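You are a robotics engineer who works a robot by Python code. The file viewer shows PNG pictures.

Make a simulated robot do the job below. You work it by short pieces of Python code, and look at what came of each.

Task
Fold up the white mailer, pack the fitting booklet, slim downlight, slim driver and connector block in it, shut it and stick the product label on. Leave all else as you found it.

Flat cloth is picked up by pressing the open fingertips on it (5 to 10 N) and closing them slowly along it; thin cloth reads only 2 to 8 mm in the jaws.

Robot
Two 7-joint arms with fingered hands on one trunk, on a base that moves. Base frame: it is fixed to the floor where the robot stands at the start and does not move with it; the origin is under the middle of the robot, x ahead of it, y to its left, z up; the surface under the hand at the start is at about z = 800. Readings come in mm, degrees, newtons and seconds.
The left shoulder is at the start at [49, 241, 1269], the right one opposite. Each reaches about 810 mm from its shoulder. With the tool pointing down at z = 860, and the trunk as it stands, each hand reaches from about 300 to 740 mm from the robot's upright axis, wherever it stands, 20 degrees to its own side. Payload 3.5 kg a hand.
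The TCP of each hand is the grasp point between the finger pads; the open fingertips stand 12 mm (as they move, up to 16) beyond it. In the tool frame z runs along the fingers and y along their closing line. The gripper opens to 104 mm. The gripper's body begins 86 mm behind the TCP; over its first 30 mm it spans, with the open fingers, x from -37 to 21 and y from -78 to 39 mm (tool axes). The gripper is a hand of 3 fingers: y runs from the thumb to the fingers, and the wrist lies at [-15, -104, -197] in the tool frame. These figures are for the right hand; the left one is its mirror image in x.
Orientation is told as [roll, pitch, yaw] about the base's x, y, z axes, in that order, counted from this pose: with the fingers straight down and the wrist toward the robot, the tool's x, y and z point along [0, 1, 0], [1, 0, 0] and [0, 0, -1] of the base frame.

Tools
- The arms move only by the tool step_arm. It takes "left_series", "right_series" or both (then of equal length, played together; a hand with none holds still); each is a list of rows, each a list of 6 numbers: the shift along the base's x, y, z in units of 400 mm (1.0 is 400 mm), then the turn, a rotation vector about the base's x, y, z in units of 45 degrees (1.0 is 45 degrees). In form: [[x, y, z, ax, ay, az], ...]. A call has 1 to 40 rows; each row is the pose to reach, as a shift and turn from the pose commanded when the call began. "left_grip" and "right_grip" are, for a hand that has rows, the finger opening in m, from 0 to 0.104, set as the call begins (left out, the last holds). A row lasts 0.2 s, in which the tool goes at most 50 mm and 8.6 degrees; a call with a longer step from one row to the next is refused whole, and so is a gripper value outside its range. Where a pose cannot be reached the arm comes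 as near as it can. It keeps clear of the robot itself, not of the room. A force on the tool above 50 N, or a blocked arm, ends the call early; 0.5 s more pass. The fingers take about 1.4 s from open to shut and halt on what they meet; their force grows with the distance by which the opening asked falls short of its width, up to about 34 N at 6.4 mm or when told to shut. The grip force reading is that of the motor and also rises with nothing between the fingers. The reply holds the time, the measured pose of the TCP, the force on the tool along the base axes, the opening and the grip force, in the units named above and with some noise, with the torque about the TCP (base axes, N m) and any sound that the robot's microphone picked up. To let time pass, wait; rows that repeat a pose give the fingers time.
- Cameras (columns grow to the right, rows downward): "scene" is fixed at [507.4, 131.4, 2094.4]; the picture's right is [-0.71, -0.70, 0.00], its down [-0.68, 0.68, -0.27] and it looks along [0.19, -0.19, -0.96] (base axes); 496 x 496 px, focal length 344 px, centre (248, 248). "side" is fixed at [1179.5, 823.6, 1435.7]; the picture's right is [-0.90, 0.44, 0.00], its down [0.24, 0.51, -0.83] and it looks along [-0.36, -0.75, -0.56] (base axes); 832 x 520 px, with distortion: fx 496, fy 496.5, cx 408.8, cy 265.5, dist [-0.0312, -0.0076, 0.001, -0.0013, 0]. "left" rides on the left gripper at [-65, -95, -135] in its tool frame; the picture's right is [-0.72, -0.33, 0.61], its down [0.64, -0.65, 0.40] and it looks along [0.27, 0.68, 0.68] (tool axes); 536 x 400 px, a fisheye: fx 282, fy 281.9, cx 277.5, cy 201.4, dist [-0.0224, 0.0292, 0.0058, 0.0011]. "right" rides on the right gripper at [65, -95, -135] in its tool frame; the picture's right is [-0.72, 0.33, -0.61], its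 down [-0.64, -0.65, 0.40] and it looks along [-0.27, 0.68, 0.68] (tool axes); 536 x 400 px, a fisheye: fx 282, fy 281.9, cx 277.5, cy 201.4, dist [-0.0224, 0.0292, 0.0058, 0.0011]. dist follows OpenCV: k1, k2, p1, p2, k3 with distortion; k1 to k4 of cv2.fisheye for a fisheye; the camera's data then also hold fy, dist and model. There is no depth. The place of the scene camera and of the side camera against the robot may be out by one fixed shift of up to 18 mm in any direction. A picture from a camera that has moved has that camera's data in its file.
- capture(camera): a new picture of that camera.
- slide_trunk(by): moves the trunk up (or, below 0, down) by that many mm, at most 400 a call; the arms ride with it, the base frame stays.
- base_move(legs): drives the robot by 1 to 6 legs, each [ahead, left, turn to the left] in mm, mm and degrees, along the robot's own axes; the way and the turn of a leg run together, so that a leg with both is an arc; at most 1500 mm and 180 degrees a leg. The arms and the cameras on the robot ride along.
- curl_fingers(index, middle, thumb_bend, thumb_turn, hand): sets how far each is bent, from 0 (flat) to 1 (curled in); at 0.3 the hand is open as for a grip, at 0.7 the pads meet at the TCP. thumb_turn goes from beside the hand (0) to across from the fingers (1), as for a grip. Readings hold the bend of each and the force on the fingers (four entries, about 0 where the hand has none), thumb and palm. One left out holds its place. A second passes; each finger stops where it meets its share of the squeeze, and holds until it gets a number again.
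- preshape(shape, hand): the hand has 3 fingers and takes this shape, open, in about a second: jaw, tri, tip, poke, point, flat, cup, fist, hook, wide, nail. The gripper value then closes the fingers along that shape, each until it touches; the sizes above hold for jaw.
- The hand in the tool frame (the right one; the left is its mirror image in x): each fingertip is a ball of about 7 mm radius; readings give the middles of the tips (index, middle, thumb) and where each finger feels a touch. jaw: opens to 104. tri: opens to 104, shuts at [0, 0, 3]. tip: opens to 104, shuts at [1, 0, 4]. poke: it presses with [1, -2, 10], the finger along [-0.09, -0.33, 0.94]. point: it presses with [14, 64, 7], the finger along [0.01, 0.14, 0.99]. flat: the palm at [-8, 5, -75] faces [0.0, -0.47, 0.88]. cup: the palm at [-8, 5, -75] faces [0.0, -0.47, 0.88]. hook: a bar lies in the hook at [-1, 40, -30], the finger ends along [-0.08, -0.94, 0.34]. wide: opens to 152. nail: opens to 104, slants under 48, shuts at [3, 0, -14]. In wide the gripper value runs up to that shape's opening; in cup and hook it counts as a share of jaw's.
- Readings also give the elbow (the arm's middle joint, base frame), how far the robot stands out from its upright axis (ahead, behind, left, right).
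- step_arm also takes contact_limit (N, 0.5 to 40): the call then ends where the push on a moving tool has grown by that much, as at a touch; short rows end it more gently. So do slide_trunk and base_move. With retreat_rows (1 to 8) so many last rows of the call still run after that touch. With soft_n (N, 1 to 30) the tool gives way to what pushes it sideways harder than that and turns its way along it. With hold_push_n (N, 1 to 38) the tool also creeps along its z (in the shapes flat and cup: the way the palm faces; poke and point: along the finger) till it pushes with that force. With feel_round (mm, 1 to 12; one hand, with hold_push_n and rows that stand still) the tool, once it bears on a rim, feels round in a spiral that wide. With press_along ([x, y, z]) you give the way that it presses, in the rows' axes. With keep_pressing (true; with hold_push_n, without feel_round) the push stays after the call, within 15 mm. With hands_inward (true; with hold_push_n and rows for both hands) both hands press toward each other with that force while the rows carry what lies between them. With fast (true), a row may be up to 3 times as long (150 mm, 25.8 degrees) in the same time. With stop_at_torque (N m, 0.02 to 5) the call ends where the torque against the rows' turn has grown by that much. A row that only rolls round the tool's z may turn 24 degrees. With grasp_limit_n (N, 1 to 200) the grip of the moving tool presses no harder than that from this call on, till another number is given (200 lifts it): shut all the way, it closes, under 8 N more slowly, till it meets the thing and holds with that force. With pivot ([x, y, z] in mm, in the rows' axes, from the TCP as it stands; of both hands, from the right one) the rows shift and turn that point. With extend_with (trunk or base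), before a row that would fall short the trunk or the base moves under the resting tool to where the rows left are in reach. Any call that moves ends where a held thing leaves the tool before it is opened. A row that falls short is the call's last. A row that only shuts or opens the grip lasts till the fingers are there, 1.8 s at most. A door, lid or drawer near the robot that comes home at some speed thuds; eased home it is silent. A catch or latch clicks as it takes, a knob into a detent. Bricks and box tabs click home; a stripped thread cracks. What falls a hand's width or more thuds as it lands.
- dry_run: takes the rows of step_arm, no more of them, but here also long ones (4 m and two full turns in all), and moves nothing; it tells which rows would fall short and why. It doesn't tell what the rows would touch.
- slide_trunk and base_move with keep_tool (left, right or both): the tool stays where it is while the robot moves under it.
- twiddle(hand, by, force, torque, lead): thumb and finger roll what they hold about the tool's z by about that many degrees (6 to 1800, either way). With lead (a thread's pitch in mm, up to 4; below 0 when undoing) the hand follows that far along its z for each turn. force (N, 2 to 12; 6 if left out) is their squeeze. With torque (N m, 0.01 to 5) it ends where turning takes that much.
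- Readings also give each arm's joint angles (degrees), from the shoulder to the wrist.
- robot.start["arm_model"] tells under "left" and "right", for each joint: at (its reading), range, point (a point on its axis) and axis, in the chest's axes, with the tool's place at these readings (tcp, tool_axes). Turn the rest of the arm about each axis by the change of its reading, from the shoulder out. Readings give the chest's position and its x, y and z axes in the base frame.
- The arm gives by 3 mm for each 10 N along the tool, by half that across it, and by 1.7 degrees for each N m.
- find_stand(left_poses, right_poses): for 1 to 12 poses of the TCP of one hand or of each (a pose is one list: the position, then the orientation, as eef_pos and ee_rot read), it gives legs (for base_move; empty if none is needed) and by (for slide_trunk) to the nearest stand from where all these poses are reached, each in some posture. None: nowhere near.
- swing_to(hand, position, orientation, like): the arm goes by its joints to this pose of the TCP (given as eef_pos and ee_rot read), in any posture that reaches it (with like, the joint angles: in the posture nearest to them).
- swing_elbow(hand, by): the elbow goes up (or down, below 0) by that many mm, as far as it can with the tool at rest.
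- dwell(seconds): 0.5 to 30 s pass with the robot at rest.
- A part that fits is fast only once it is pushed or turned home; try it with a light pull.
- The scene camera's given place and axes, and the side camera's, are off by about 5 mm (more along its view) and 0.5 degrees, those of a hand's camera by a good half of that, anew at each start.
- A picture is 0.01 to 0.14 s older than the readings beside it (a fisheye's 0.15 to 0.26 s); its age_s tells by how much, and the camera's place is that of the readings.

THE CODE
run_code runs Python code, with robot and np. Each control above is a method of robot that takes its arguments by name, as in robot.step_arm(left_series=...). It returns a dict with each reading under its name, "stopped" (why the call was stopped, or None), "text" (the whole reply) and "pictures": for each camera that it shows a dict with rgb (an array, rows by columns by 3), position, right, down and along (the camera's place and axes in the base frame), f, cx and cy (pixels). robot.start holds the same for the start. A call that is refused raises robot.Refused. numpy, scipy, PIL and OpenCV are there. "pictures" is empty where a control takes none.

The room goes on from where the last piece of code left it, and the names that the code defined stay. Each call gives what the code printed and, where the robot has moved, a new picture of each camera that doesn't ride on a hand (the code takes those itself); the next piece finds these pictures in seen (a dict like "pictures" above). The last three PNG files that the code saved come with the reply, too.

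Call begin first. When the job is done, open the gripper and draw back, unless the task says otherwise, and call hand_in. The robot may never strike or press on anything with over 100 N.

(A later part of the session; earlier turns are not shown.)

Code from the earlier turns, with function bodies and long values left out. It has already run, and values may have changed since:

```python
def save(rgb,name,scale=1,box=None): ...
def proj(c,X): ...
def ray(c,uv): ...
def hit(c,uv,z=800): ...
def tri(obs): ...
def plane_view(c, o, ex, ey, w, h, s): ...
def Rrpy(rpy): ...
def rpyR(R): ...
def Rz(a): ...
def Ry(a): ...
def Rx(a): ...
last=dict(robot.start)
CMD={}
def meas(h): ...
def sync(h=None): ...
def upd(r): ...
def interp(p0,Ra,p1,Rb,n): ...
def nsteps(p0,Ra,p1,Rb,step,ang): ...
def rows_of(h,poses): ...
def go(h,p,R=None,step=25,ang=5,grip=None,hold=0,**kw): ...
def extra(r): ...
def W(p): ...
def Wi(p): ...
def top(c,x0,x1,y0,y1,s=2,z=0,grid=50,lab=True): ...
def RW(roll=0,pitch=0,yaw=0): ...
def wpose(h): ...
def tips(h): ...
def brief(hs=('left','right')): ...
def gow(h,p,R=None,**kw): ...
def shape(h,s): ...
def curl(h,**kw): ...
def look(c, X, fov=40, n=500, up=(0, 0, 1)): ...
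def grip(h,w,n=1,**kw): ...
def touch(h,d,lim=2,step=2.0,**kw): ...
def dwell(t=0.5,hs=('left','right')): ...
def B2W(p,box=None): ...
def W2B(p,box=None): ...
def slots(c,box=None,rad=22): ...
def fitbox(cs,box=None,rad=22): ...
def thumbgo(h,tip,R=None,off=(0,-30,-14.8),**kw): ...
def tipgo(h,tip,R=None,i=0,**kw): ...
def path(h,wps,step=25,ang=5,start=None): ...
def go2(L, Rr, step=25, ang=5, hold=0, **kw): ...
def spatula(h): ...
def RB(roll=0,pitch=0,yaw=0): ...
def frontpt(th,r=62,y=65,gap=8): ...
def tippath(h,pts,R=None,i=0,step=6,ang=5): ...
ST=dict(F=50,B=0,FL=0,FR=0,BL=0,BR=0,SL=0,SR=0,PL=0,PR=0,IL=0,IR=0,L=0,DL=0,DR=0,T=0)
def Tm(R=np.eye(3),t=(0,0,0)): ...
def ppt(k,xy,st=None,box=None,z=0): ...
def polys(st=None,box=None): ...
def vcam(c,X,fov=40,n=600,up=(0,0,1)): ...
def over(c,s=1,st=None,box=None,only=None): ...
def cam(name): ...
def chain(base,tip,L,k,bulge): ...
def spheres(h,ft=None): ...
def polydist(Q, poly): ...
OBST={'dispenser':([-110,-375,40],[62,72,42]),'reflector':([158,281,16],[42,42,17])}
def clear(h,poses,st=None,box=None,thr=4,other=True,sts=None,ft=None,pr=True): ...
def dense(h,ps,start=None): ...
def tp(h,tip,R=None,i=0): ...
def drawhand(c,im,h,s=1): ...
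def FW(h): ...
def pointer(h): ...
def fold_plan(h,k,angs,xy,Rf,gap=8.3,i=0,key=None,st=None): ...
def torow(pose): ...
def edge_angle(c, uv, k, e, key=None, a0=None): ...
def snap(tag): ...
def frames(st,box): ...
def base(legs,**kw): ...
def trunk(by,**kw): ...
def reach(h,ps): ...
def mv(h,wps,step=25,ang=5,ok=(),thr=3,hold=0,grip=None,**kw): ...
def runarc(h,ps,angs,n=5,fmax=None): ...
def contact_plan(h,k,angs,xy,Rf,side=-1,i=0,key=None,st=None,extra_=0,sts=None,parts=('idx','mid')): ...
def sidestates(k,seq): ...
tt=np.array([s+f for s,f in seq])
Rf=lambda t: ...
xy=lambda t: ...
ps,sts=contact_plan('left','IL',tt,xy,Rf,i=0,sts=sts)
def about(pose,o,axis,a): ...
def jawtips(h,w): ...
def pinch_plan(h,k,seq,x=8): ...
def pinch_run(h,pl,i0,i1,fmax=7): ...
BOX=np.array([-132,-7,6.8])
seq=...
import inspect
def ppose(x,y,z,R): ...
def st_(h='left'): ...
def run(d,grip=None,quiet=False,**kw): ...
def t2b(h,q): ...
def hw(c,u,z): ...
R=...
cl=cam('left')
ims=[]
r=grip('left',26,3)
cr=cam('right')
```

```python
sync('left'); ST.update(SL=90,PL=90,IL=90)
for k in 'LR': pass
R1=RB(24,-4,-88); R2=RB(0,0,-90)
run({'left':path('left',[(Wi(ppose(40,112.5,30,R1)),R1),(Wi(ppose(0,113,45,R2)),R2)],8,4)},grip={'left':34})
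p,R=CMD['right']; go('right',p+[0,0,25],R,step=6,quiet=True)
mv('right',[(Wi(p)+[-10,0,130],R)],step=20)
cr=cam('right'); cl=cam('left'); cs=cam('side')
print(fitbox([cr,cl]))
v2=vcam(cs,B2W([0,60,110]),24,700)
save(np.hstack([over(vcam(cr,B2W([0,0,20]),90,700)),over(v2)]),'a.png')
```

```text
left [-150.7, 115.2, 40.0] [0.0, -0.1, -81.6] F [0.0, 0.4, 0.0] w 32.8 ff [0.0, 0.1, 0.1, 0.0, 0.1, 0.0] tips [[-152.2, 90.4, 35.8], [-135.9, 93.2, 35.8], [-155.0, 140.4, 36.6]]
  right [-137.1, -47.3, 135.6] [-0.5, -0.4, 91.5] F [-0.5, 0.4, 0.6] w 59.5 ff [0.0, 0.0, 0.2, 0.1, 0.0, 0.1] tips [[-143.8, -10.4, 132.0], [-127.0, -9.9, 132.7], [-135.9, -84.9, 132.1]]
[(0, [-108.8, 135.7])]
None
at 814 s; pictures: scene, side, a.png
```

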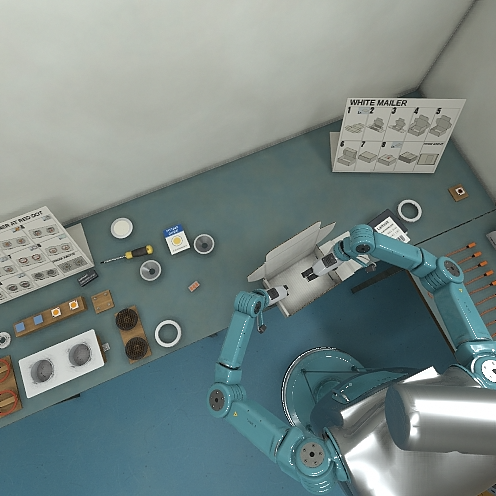

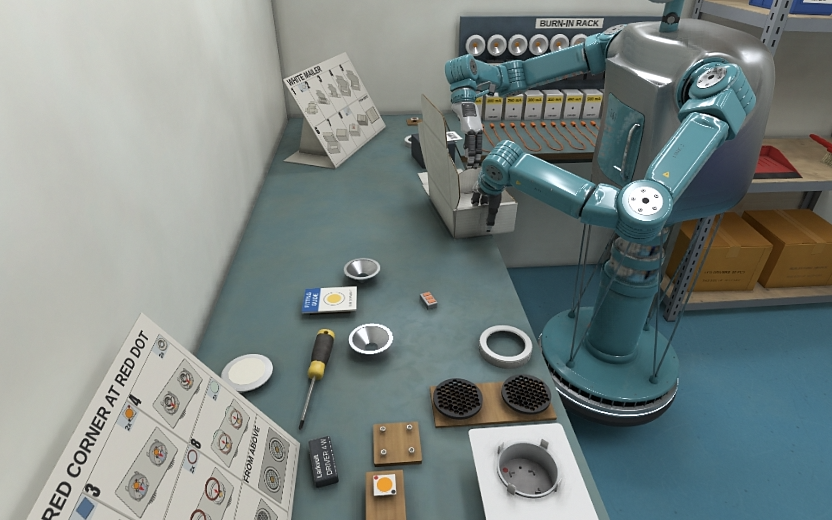

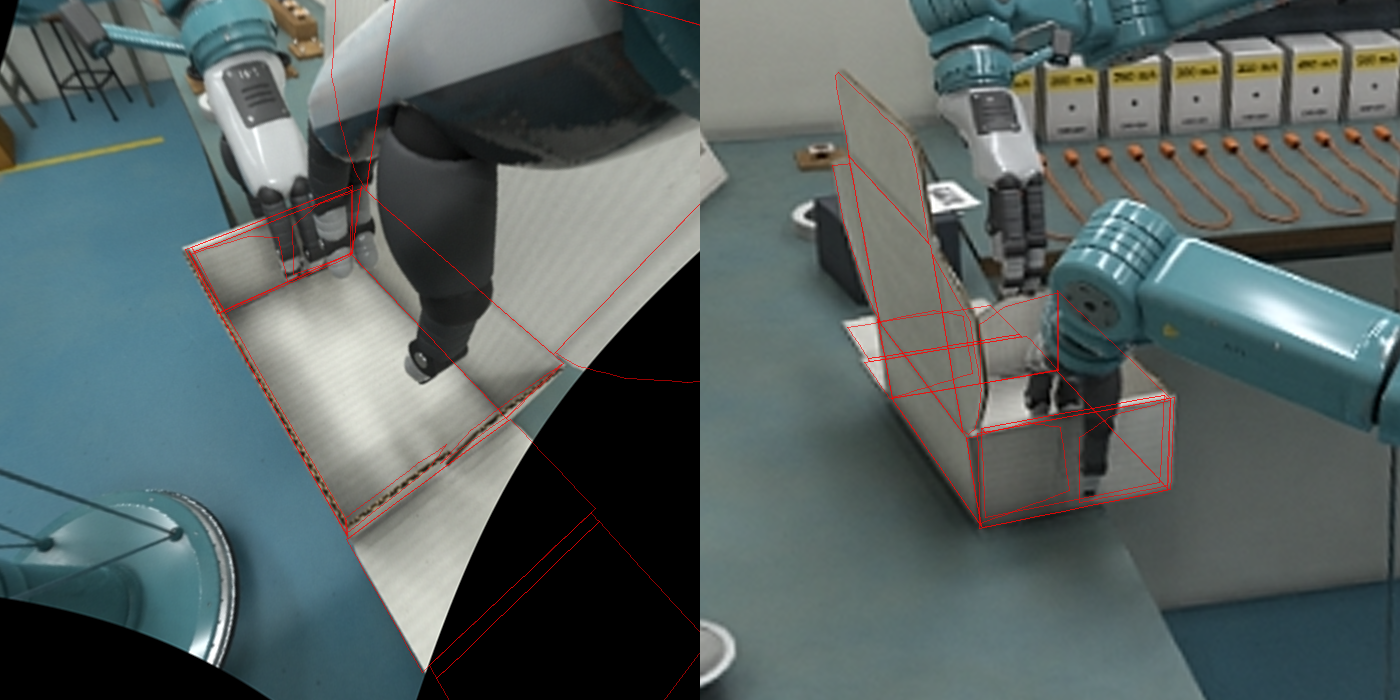

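```python
mv('right',[([-230,-150,170],RW(0,0,70))],step=25)
grip('left',18,2); r=grip('left',0,4,grasp_limit_n=20); st_()
def boxmove(h,new,n=None,lift=0,**kw):
    p,R=CMD[h]; old=np.array(BOX,float); new=np.array(new,float); q=W2B(Wi(p))
    n=n or int(max(np.linalg.norm((new-old)[:2])/10,abs(new[2]-old[2])/2,3)); ps=[]
    for t in np.linspace(0,1,n+1)[1:]:
        b=old+(new-old)*(3*t*t-2*t**3); ps.append((W(B2W(q,b))+[0,0,lift],Rz(b[2]-old[2])@R))
    t=reach(h,ps); assert t.startswith('every'),t
    r=run({h:ps+[ps[-1]]},**kw); BOX[:]=new; return r
boxmove('left',[-130,100,-7],n=20)
cr=cam('right'); cl=cam('left'); cs=cam('side'); cc=cam('scene')
v2=vcam(cs,B2W([0,60,110]),26,700)
save(np.hstack([over(vcam(cr,B2W([0,-60,20]),90,700)),over(v2)]),'a.png')
save(over(vcam(cc,B2W([0,-60,20]),26,700,up=(1,0,0))),'b.png')
```

```text
right [-228.6, -150.2, 169.2] [0.1, 0.0, 70.1] F [-0.1, 0.1, -0.7] w 59.5 ff [0.1, 0.1, 0.1, 0.1, 0.1, 0.1] tips [[-221.5, -113.4, 165.4], [-205.6, -119.1, 165.9], [-241.6, -186.0, 165.5]]
[ -0.  117.4  39.5] [ -0.1  -0.1 -81.6] w 5.5 [11.6, 6.8, 0.1, 0.0, 18.5, 0.1] [0.4 0.3 0.5] [-0.1  0.3  0.3]
  left [-114.9, 215.6, 39.7] [0.0, -0.2, -97.0] F [-0.8, 1.0, -0.2] w 5.4 ff [12.3, 6.1, 0.0, 0.0, 18.5, 0.0] tips [[-119.5, 207.0, 35.8], [-105.5, 205.3, 35.5], [-113.1, 225.2, 37.8]]
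at 824 s; pictures: scene, side, a.png, b.png
```

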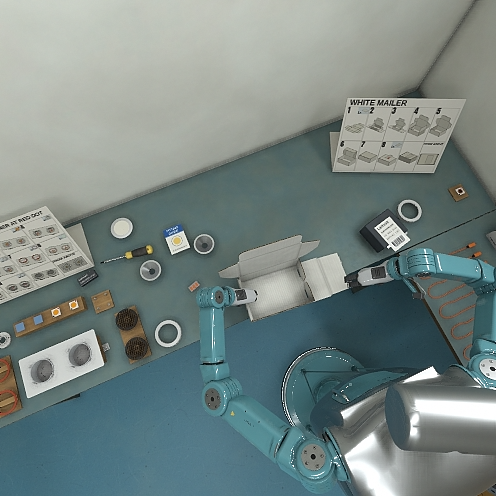

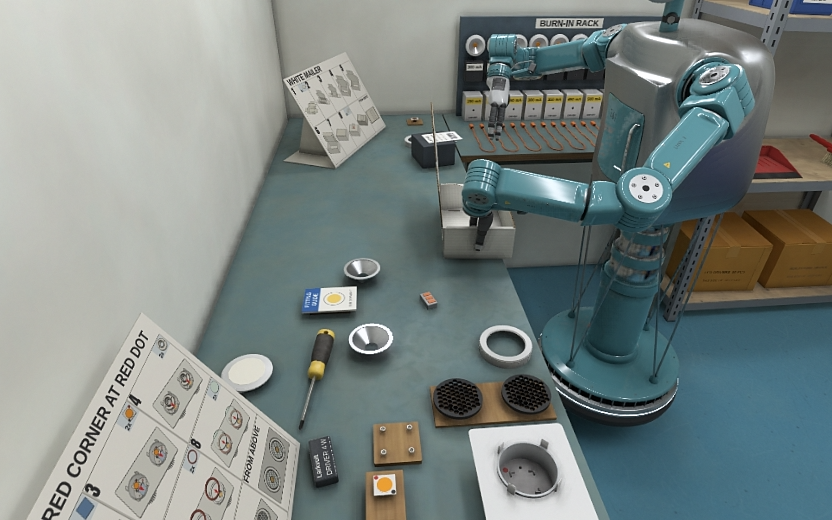

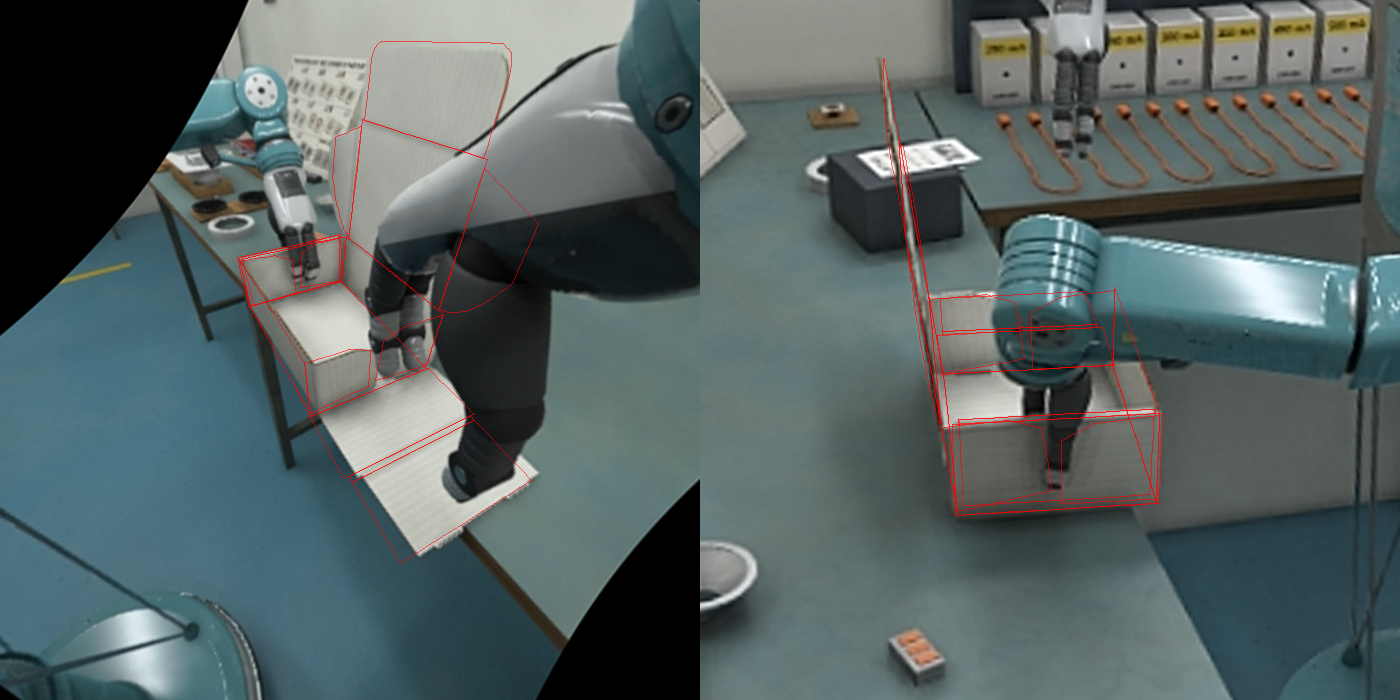

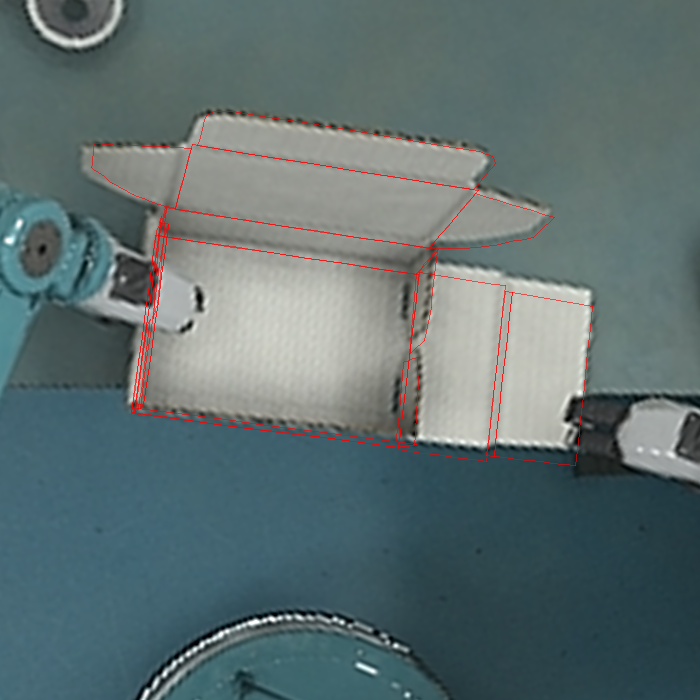

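```python
BOX[:]=[-126,100,-5.3]
grip('left',20,2); grip('left',40,3); sync('left')
p,R=CMD['left']; go('left',p+[0,0,75],R,step=15,quiet=True)
Rh=RB(0,0,-85)
mv('left',[(B2W([-3,40,112]),Rh)],step=20,grip=60)
cl=cam('left'); cc=cam('scene'); cr=cam('right')
print(fitbox([cl]),fitbox([cc]))
mv('left',[(B2W([-3,40,25]),Rh)],step=15)
touch('left',[0,0,-16],lim=3); p,R=CMD['left']; go('left',p+[0,0,-8.5],R,step=3,hold=1)
cl=cam('left'); print(fitbox([cl]))
save(np.hstack([over(vcam(cl,B2W([0,-60,20]),80,700)),over(vcam(cam('right'),B2W([0,-130,20]),70,700))]),'a.png')
```

```text
left [-124.9, 140.3, 111.3] [-0.1, 0.2, -90.5] F [0.1, 0.1, 0.1] w 57.6 ff [0.0, 0.0, 0.0, 0.1, 0.0, 0.1] tips [[-131.6, 103.5, 107.3], [-114.3, 103.6, 106.9], [-124.1, 178.5, 108.0]]
[]
[(1, [-131.2, 231.4]), (2, [-90.5, -12.5]), (3, [-175.2, -4.1])]
None [-112.40864685  105.59679422  -10.29403236]
  left [-124.8, 138.5, 24.7] [-0.1, 0.1, -90.5] F [-0.7, 0.1, 1.0] w 57.6 ff [0.1, 0.0, 0.0, 0.0, 0.0, 0.0] tips [[-131.5, 101.6, 20.7], [-114.2, 101.8, 20.3], [-124.1, 176.7, 21.4]]
  >> stopped in row 7 (left hand): the force on the tool changed by as much as was asked; the commanded pose now lies on the row's line, as far along as the tool got
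STOPPED stopped in row 7 (left hand): the force on the tool changed by as much as was asked; the commanded pose now lies on the row's line, as far along as the tool got
  left [-123.9, 139.1, 15.3] [0.0, 0.1, -90.5] F [0.1, -0.6, 0.3] w 57.7 ff [0.2, 0.7, 0.0, 0.0, 0.0, 0.1] tips [[-130.6, 102.2, 11.3], [-113.3, 102.4, 10.9], [-123.1, 177.3, 12.0]]
  left [-123.7, 137.9, 14.1] [0.4, 0.0, -90.3] F [-0.6, 0.7, 18.3] w 60.9 ff [1.5, 6.2, 0.1, 0.0, 9.9, 0.0] tips [[-130.3, 101.1, 10.2], [-112.7, 102.0, 10.8], [-124.3, 177.0, 10.9]]
[(3, [-177.2, -7.9])]
None
at 834 s; pictures: scene, side, a.png
```

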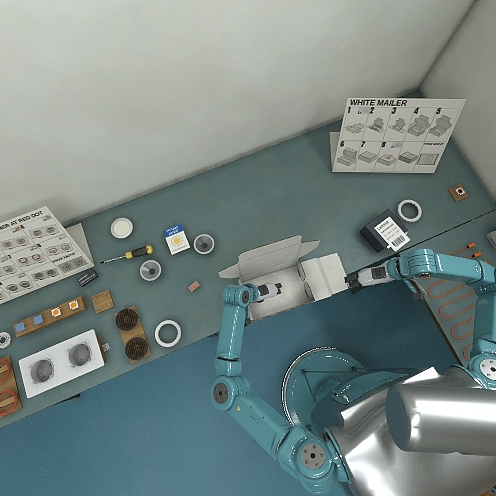

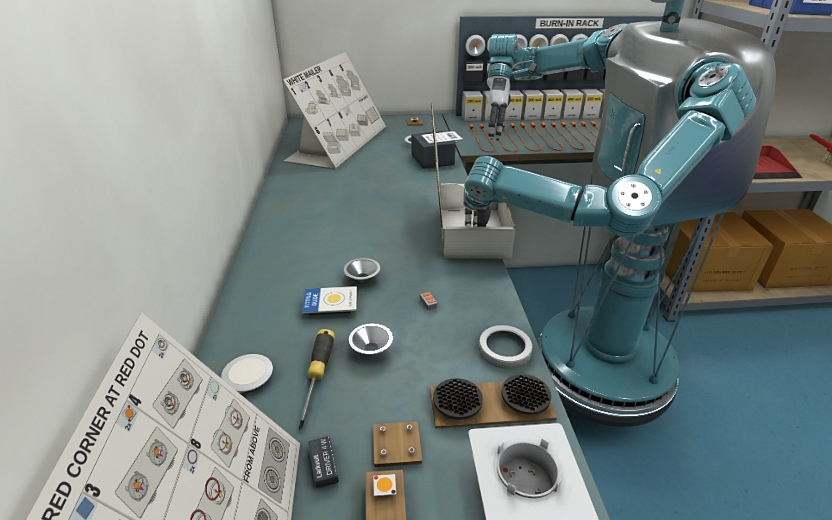

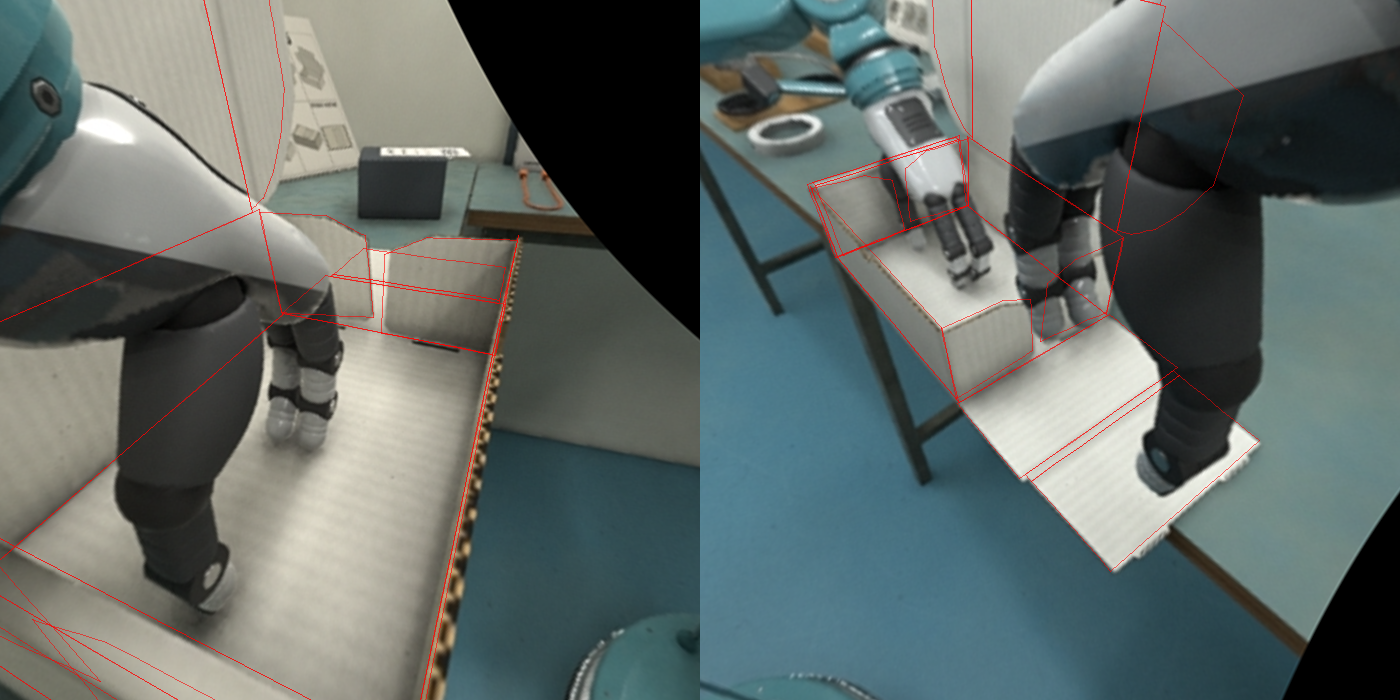

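```python
ST.update(F=90,B=82.5,FR=88,BR=87,BL=90)
mv('right',[([-300,-200,150],RB(0,-15,40))],step=25)
shape('right','flat'); shape('right','flat'); print(last['right_fingertips'])
seq=[(s,np.interp(s,[0,40],[0,10])) for s in np.arange(-4,91,4.7)]+[(90,f) for f in np.arange(17,112,7.2)]
sts=sidestates('R',seq); tt=np.array([s+f for s,f in seq])
Rf=lambda t: RB(0,np.interp(t,[10,100,170,230],[-25,0,0,25]),np.interp(t,[10,100],[35,80]))
xy=lambda t:[np.interp(t,[150,230],[54,58]),-np.interp(t,[20,90],[52,15])]
print(ppt('IR',xy(0)))
ps,sts=contact_plan('right','IR',tt,xy,Rf,i=0,sts=sts)
for i in list(range(0,6))+list(range(6,len(ps),4)): print(np.round(seq[i]),Wi(ps[i][0]).round(),clear('right',ps[i:i+1],sts=sts[i:i+1],thr=10,pr=False))
print(clear('left',[meas('left')]*len(ps),sts=sts,thr=10,pr=False,other=False))
print(reach('right',ps)); print(OBST); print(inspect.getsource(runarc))
```

```text
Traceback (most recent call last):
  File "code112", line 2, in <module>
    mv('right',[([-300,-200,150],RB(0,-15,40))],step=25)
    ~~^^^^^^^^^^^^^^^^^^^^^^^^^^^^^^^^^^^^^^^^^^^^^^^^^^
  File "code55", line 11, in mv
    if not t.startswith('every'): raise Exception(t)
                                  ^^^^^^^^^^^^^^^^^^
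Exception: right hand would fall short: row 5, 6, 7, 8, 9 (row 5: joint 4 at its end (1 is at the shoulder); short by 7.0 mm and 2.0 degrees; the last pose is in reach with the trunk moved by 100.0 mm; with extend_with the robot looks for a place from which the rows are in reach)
at 834 s; pictures: scene, side
```

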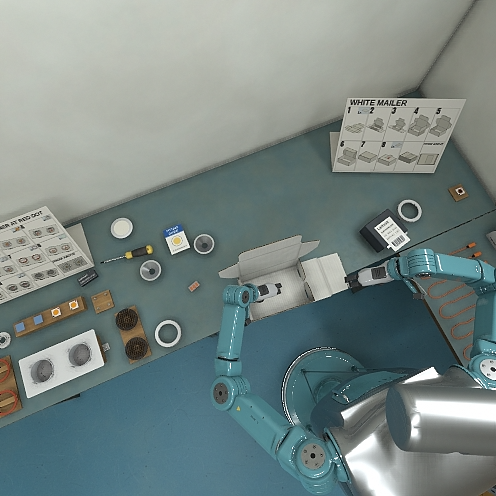

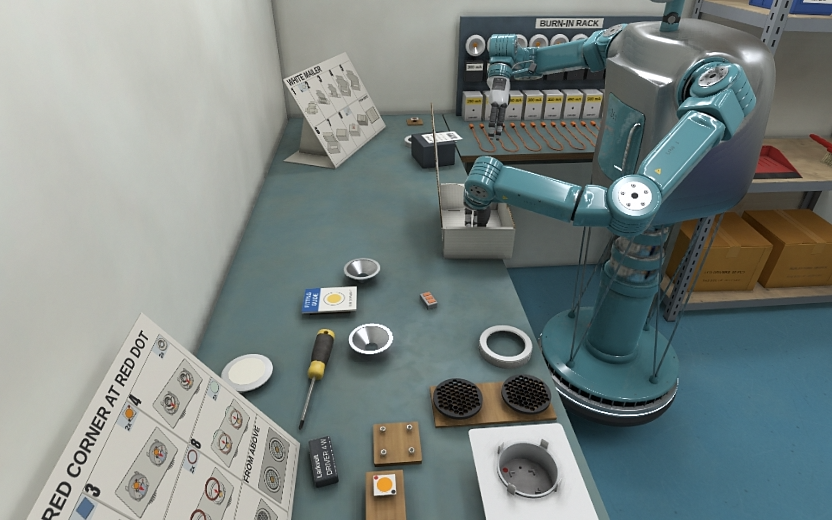

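```python
shape('right','flat'); shape('right','flat'); print(last['right_fingertips'])
seq=[(s,np.interp(s,[0,40],[0,10])) for s in np.arange(-4,91,4.7)]+[(90,f) for f in np.arange(17,112,7.2)]
sts=sidestates('R',seq); tt=np.array([s+f for s,f in seq])
Rf=lambda t: RB(0,np.interp(t,[10,100,170,230],[-25,0,0,25]),np.interp(t,[10,100],[42,80]))
xy=lambda t:[np.interp(t,[150,230],[54,58]),-np.interp(t,[20,90],[52,15])]
print(ppt('IR',xy(0)))
ps,sts=contact_plan('right','IR',tt,xy,Rf,i=0,sts=sts)
for i in list(range(0,6))+list(range(6,len(ps),4)): print(np.round(seq[i]),Wi(ps[i][0]).round(),Wi(ps[i][0]+ps[i][1]@[-15,-104,-197]).round(),clear('right',ps[i:i+1],sts=sts[i:i+1],thr=10,pr=False))
print(clear('left',[meas('left')]*len(ps),sts=sts,thr=10,pr=False,other=False))
p,R=torow(ps[0]); back=np.array([-36,-30,0])
pre=path('right',[(p+back+[0,0,90],RB(0,-10,55)),(p+back,R),(p,R)],30,6)
print(len(pre),clear('right',pre,thr=3))
print(reach('right',pre+ps[::2])); print(OBST)
```

```text
[[11.4, 95.7, -25.4], [-10.9, 106.2, -18.7], [40.5, 57.2, -46.9]]
[-201.44302881 -150.30139713    1.5       ]
[-4.  0.] [-255. -203.  -97.] [-389. -321.   37.] {'IR': (-0.0, 'idxM', 0), 'table': (0.0, 'midD', 0)}
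[1. 0.] [-256. -205.  -84.] [-389. -323.   51.] {'IR': (-0.2, 'idxM', 0), 'table': (0.2, 'midD', 0)}
[5. 1.] [-256. -207.  -68.] [-389. -325.   66.] {'IR': (-0.1, 'idxM', 0), 'table': (0.4, 'midD', 0)}
[10.  3.] [-255. -208.  -52.] [-385. -327.   85.] {'IR': (-0.1, 'idxM', 0), 'table': (4.3, 'midD', 0)}
[15.  4.] [-254. -209.  -35.] [-375. -332.  107.] {'IR': (-0.4, 'idxM', 0)}
[20.  5.] [-250. -210.  -18.] [-363. -334.  128.] {'IR': (-0.1, 'idxM', 0)}
[24.  6.] [-245. -208.   -2.] [-349. -335.  149.] {'IR': (-0.1, 'idxM', 0)}
[43. 10.] [-222. -192.   52.] [-293. -319.  221.] {'IR': (-0.3, 'idxD', 0)}
[62. 10.] [-199. -165.   88.] [-245. -287.  269.] {'IR': (-0.2, 'midD', 0)}
[81. 10.] [-174. -133.  111.] [-198. -245.  303.] {'IR': (-0.5, 'midD', 0)}
[90. 24.] [-165. -101.  118.] [-178. -205.  315.] {'IR': (-0.4, 'midD', 0)}
[90. 53.] [-163.  -74.  108.] [-176. -179.  305.] {'IR': (-0.0, 'midD', 0)}
[90. 82.] [-161.  -54.   85.] [-173. -155.  283.] {'IR': (-0.5, 'midD', 0)}
[ 90. 111.] [-161.  -50.   75.] [-162. -110.  290.] {'IR': (-0.4, 'midD', 0)}
{'floor': (0.6, 'idxD', 0), 'IL': (9.9, 'thM', 0), 'table': (3.4, 'idxD', 0)}
  clearance right {'IR': (-2.6, 'midD', 8), 'table': (0.0, 'midD', 12)} of 13
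13 {'IR': (-2.6, 'midD', 8), 'table': (0.0, 'midD', 12)}
every row is in reach
{'dispenser': ([-110, -375, 40], [62, 72, 42]), 'reflector': ([158, 281, 16], [42, 42, 17])}
at 836 s; pictures: scene, side
```

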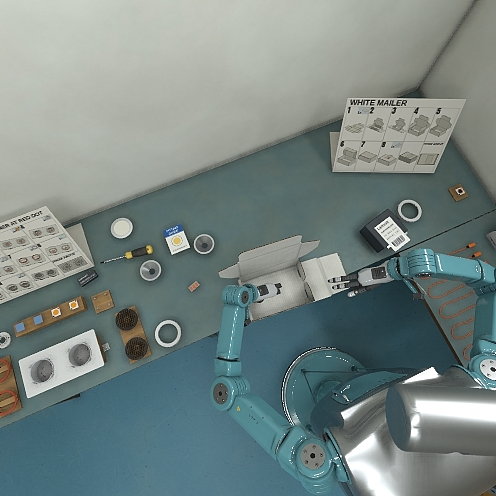

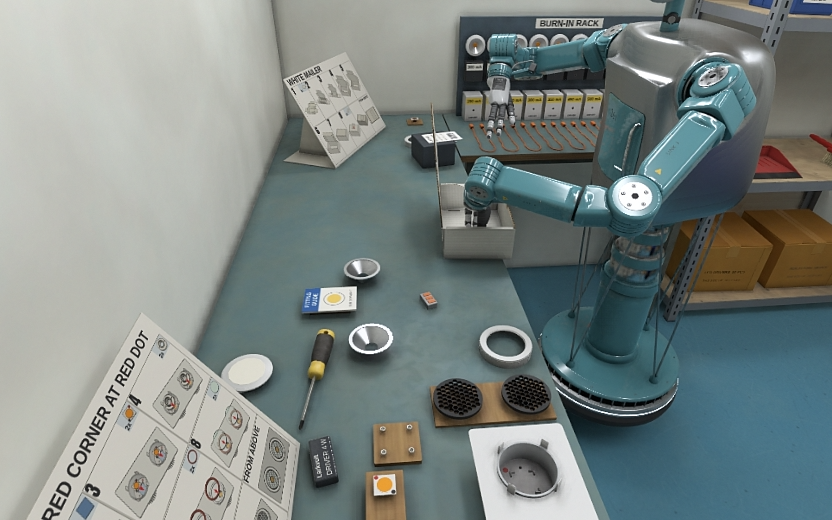

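```python
OBST['sidetable']=([-500,-700,-15],[329,310,20])
Rf=lambda t: RB(0,np.interp(t,[10,100,170,230],[-25,0,0,25]),np.interp(t,[10,100],[44,80]))
xy=lambda t:[np.interp(t,[150,230],[54,58]),-np.interp(t,[20,90],[60,15])]
ps,sts=contact_plan('right','IR',tt,xy,Rf,i=0,sts=sts)
for i in range(0,4): print(np.round(seq[i]),Wi(ps[i][0]).round(),clear('right',ps[i:i+1],sts=sts[i:i+1],thr=25,pr=False))
p,R=torow(ps[0]); back=np.array([-46,-12,0])
mv('right',[(p+back+[0,-25,110],RB(0,-8,55)),(p+back+[0,-8,30],R),(p+back,R),(p,R)],step=20,thr=2)
print(Wi(last['right_elbow']))
ok=runarc('right',ps[1:21],tt[1:21],4,4.5)
cs=cam('side');cl=cam('left')
save(np.hstack([over(vcam(cs,[-130,20,80],22,700),st=sts[20]),over(vcam(cl,B2W([0,-110,70]),60,700),st=sts[20])]),'a.png')
```

```text
[-4.  0.] [-261. -204.  -94.] {'IR': (-0.0, 'idxM', 0), 'table': (7.7, 'midD', 0)}
[1. 0.] [-262. -206.  -80.] {'IR': (-0.4, 'idxM', 0), 'table': (7.9, 'midD', 0)}
[5. 1.] [-262. -207.  -66.] {'IR': (-0.0, 'idxM', 0), 'table': (8.0, 'midD', 0)}
[10.  3.] [-261. -208.  -50.] {'IR': (-0.4, 'idxM', 0), 'table': (11.2, 'midD', 0)}
  right [-261.8, -206.3, -92.9] [-0.1, -25.0, 38.8] F [-0.7, 0.1, -0.1] w 0.0 ff [0.0, 0.0, 0.0, 0.0, 0.0, 0.0] tips [[-209.7, -149.7, -29.5], [-186.2, -159.4, -31.1], [-262.4, -155.4, -26.8]]
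[-575.96040461 -482.83360394  176.7       ]
18:0.7 42:1.0 62:1.0 81:0.9 100:0.8 [ 0.1 -0.7 -0.1] [ 1.5 -1.6 12.7]
at 848 s; pictures: scene, side, a.png
```

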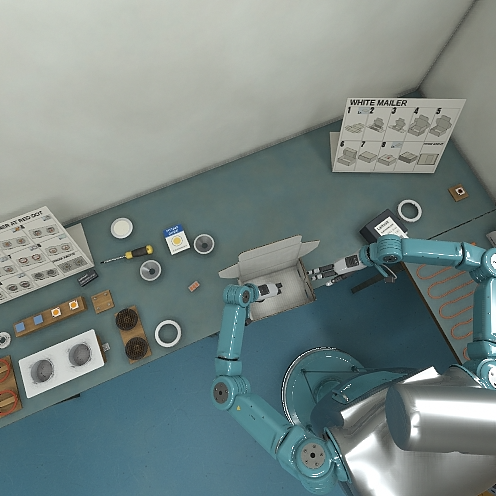

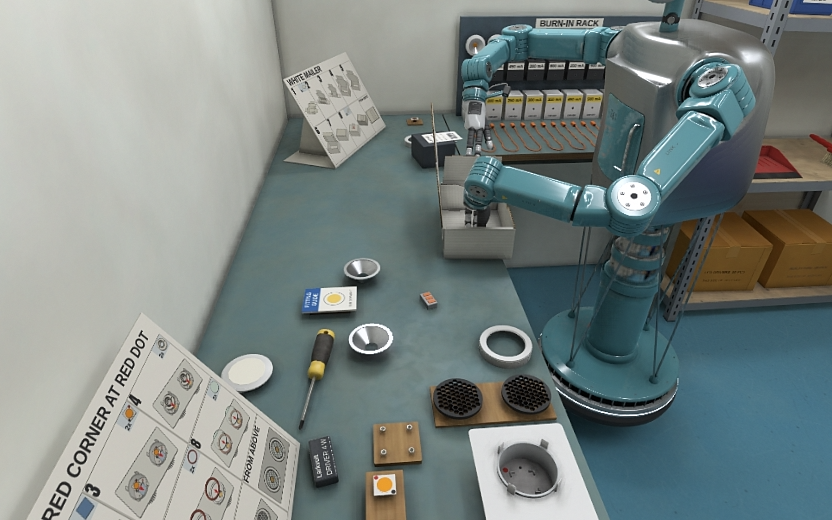

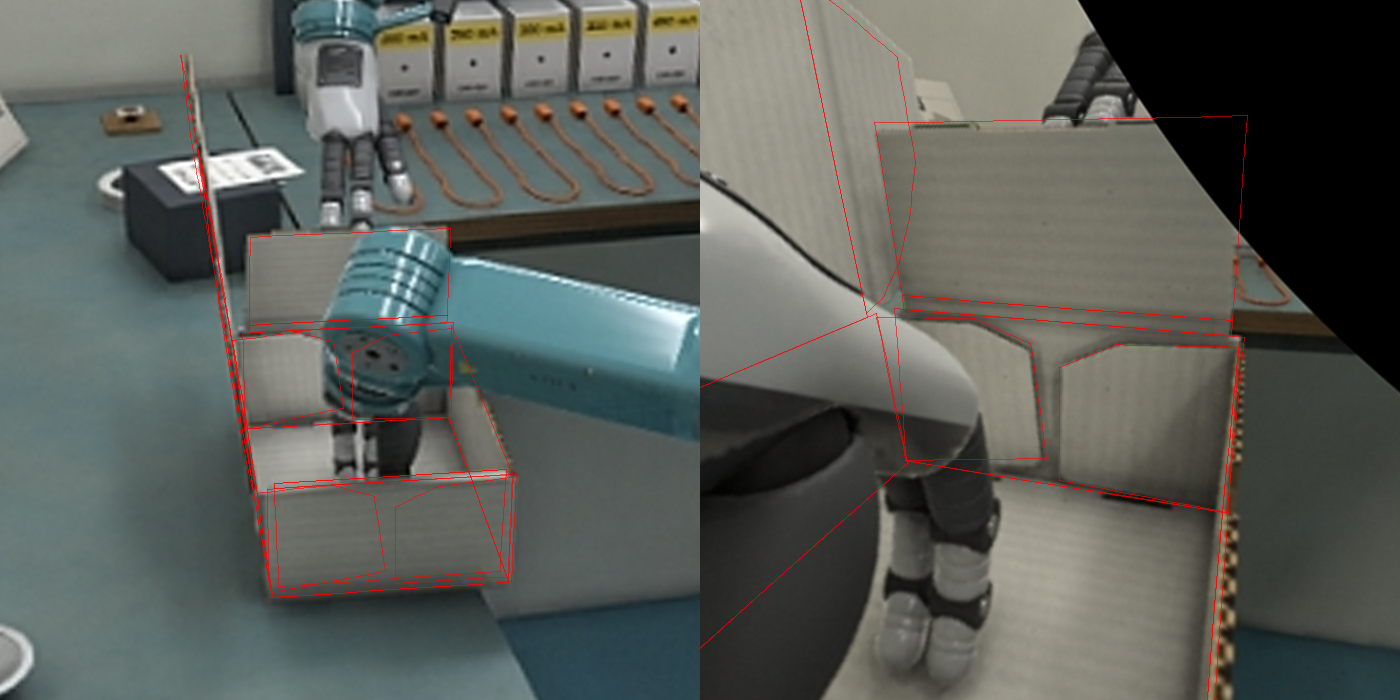

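```python
p,R=CMD['left']; go('left',p+[0,0,-3],R,step=3,quiet=True); print(FW('left'))
ST['B']=83.5
ok=runarc('right',ps[21:],tt[21:]-90,2,5)
cs=cam('side');cl=cam('left');cc=cam('scene')
save(np.hstack([over(vcam(cc,[-130,20,80],13,700,(1,0,0)),st=sts[-1]),over(vcam(cl,B2W([0,-110,70]),60,700),st=sts[-1])]),'a.png')
save(np.hstack([vcam(cl,B2W([70,-108,78]),18,600)['rgb'],vcam(cl,B2W([-70,-108,78]),18,600)['rgb']]),'b.png')
```

```text
[-0.7 -1.7 22. ]
24:1.3 39:2.1 53:2.1 67:1.4 82:1.8 96:1.9 111:1.3 [0.1 0.4 0.2] [-1.3 -2.  20.8]
at 856 s; pictures: scene, side, a.png, b.png
```

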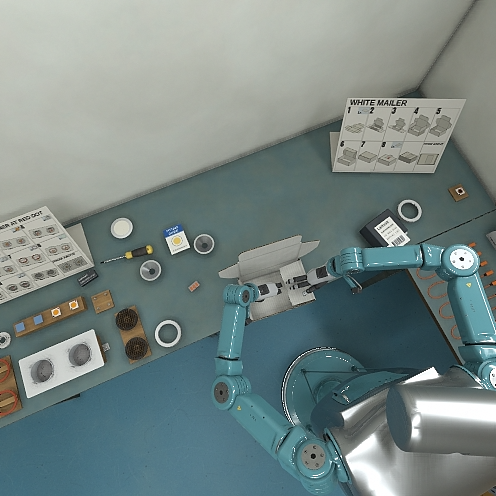

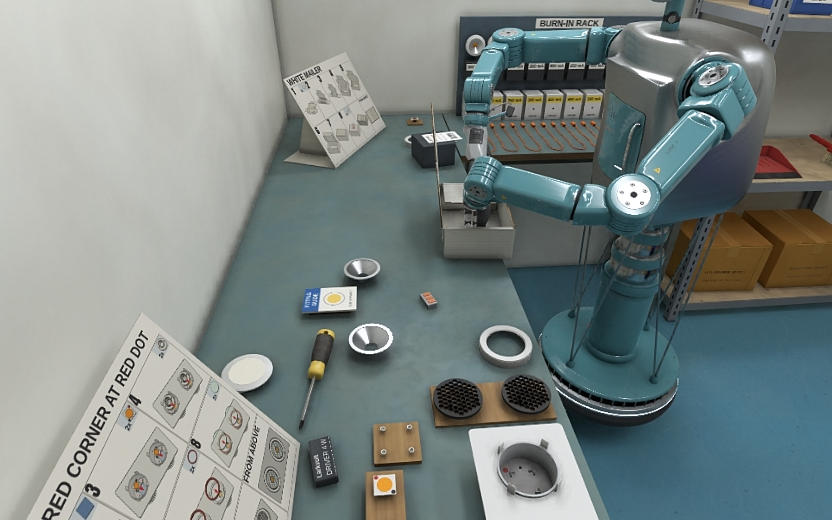

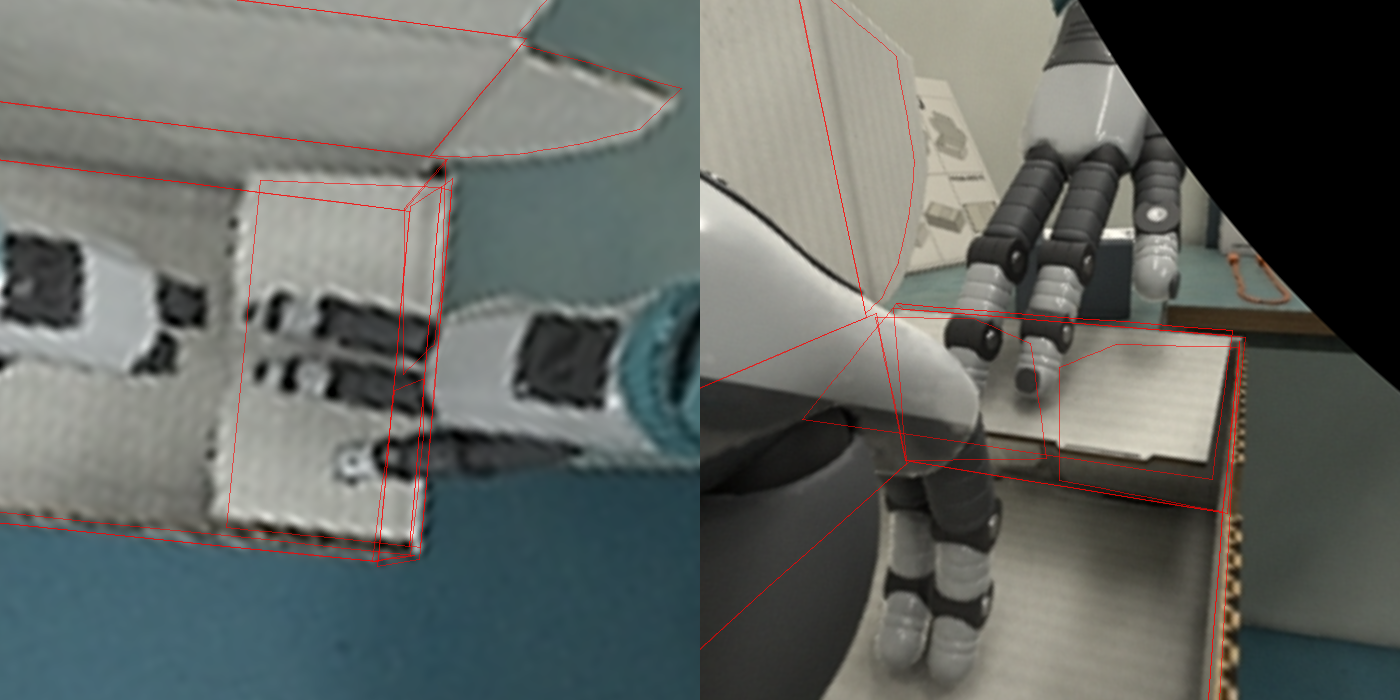

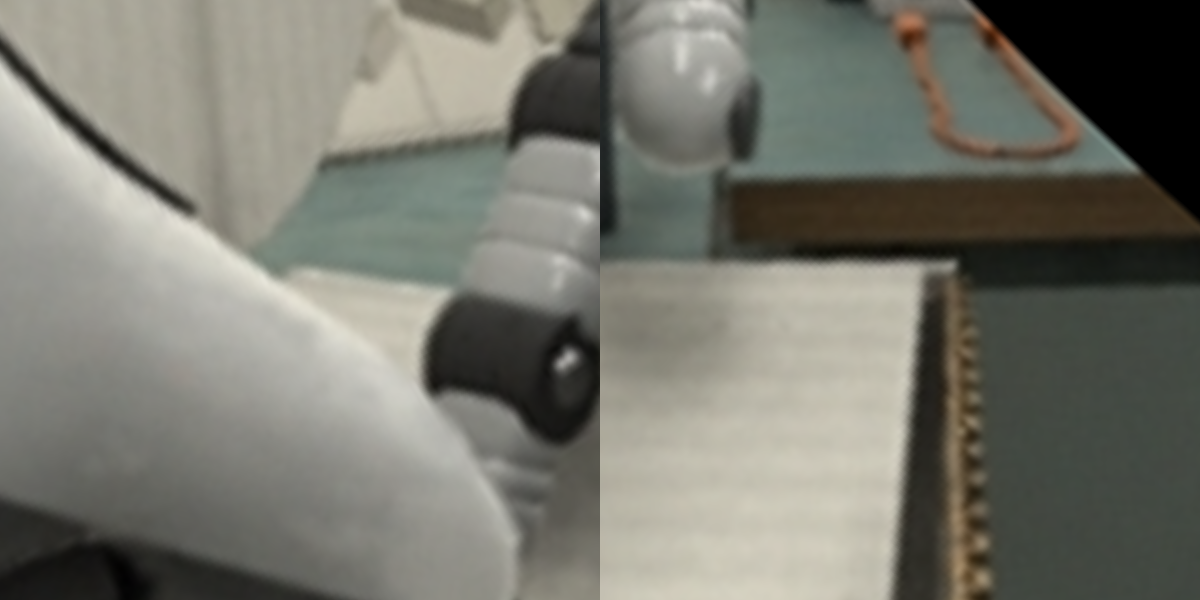

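```python
seq2=[(90,f) for f in (117,123,129,135,141)]
sts2=sidestates('R',seq2); tt2=np.array([s+f for s,f in seq2])
ps2,sts2=contact_plan('right','IR',tt2,xy,Rf,i=0,sts=sts2)
print(clear('right',ps2,sts=sts2,thr=8,pr=False),reach('right',ps2))
ok=runarc('right',ps2,tt2-90,1,3.5)
cl=cam('left');cc=cam('scene')
save(np.hstack([over(vcam(cc,[-130,20,80],13,700,(1,0,0)),st=sts2[-1]),over(vcam(cl,B2W([0,-110,70]),60,700),st=sts2[-1])]),'a.png')
save(np.hstack([vcam(cl,B2W([70,-108,78]),18,600)['rgb'],vcam(cl,B2W([-70,-108,78]),18,600)['rgb']]),'b.png')
```

```text
{'IR': (-0.5, 'midD', 3), 'PR': (6.6, 'thD', 4)} every row is in reach
117:1.6 123:1.8 129:1.9 135:2.0 141:2.0 [0.3 1.  1.8] [-1.6 -2.7 21.6]
at 860 s; pictures: scene, side, a.png, b.png
```

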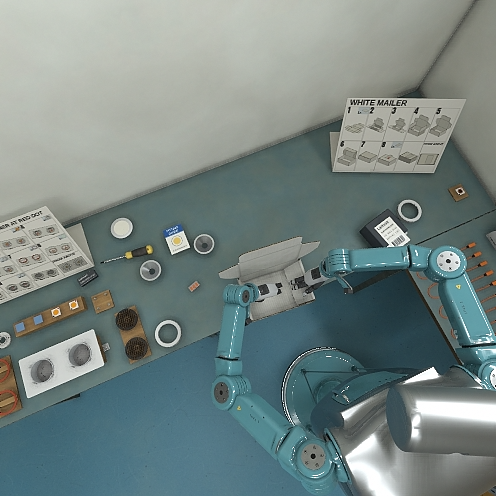

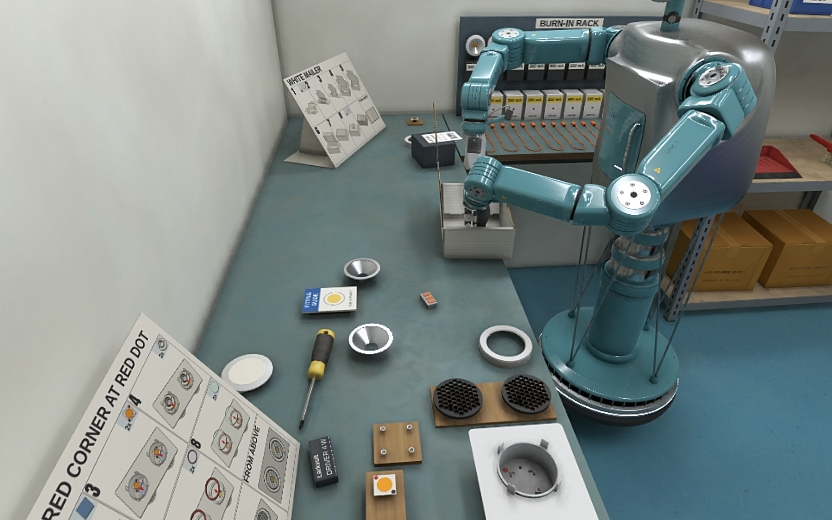

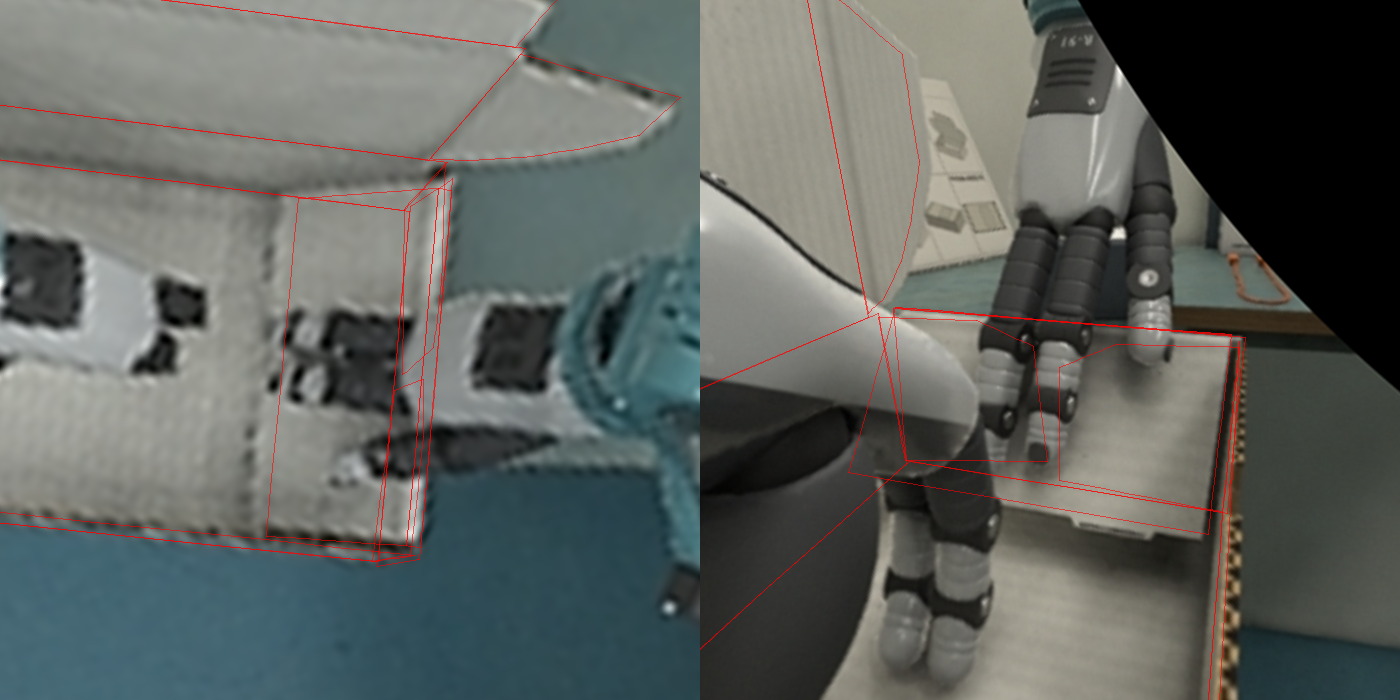

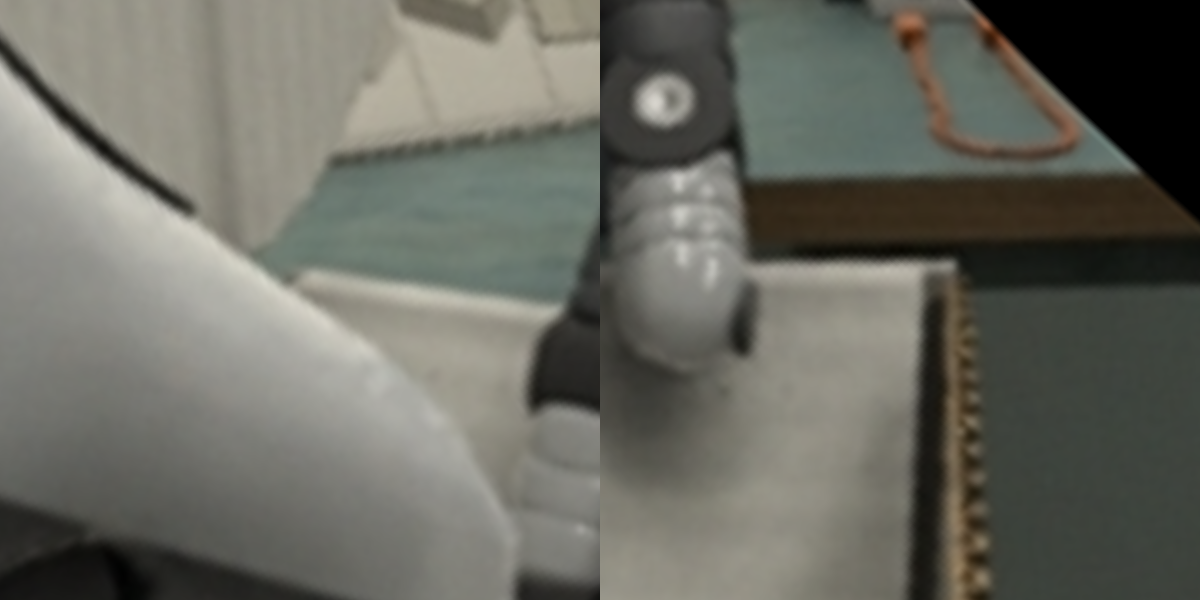

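```python
seq3=[(90,f) for f in (147,153,159)]
sts3=sidestates('R',seq3); tt3=np.array([s+f for s,f in seq3])
Rf3=lambda t: RB(0,np.interp(t,[230,250],[25,45]),80)
ps3,sts3=contact_plan('right','IR',tt3,lambda t:[56,-15],Rf3,i=0,sts=sts3)
c=clear('right',ps3,sts=sts3,thr=8,pr=False); print(c,reach('right',ps3))
if all(v[0]>2 for k,v in c.items() if k!='IR'):
    ok=runarc('right',ps3,tt3-90,1,4.5)
cl=cam('left'); a0=over(vcam(cl,B2W([0,-110,70]),60,600),st=sts3[-1],only=['IR','SR','F'])
p,R=torow(CMD['right'])
run({'right':path('right',[(p+[0,8,30],R),(p+[0,-10,70],RB(0,25,80)),(p+[-10,-60,95],RB(0,0,84))],10,5)})
shape('right','jaw'); shape('right','jaw')
cl=cam('left'); cr=cam('right')
ST.update(SR=82,PR=55,IR=62)
save(np.hstack([a0,over(vcam(cl,B2W([0,-110,70]),60,600),only=['IR','SR','F']),over(vcam(cr,B2W([0,-90,50]),60,600),only=['IR','SR','F'])]),'a.png')
```

```text
{'IR': (-0.4, 'midD', 1)} every row is in reach
147:1.9 153:1.6 159:1.1 [-1.2  1.6  1.2] [-0.8 -1.2 21. ]
  right [-167.7, -124.6, 177.0] [-0.1, -0.4, 78.9] F [-0.7, -0.4, 0.6] w 96.0 ff [0.0, 0.0, 0.0, 0.0, 0.0, 0.1] tips [[-160.0, -28.4, 202.8], [-136.6, -22.3, 197.6], [-196.1, -61.9, 224.0]]
at 868 s; pictures: scene, side, a.png
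```

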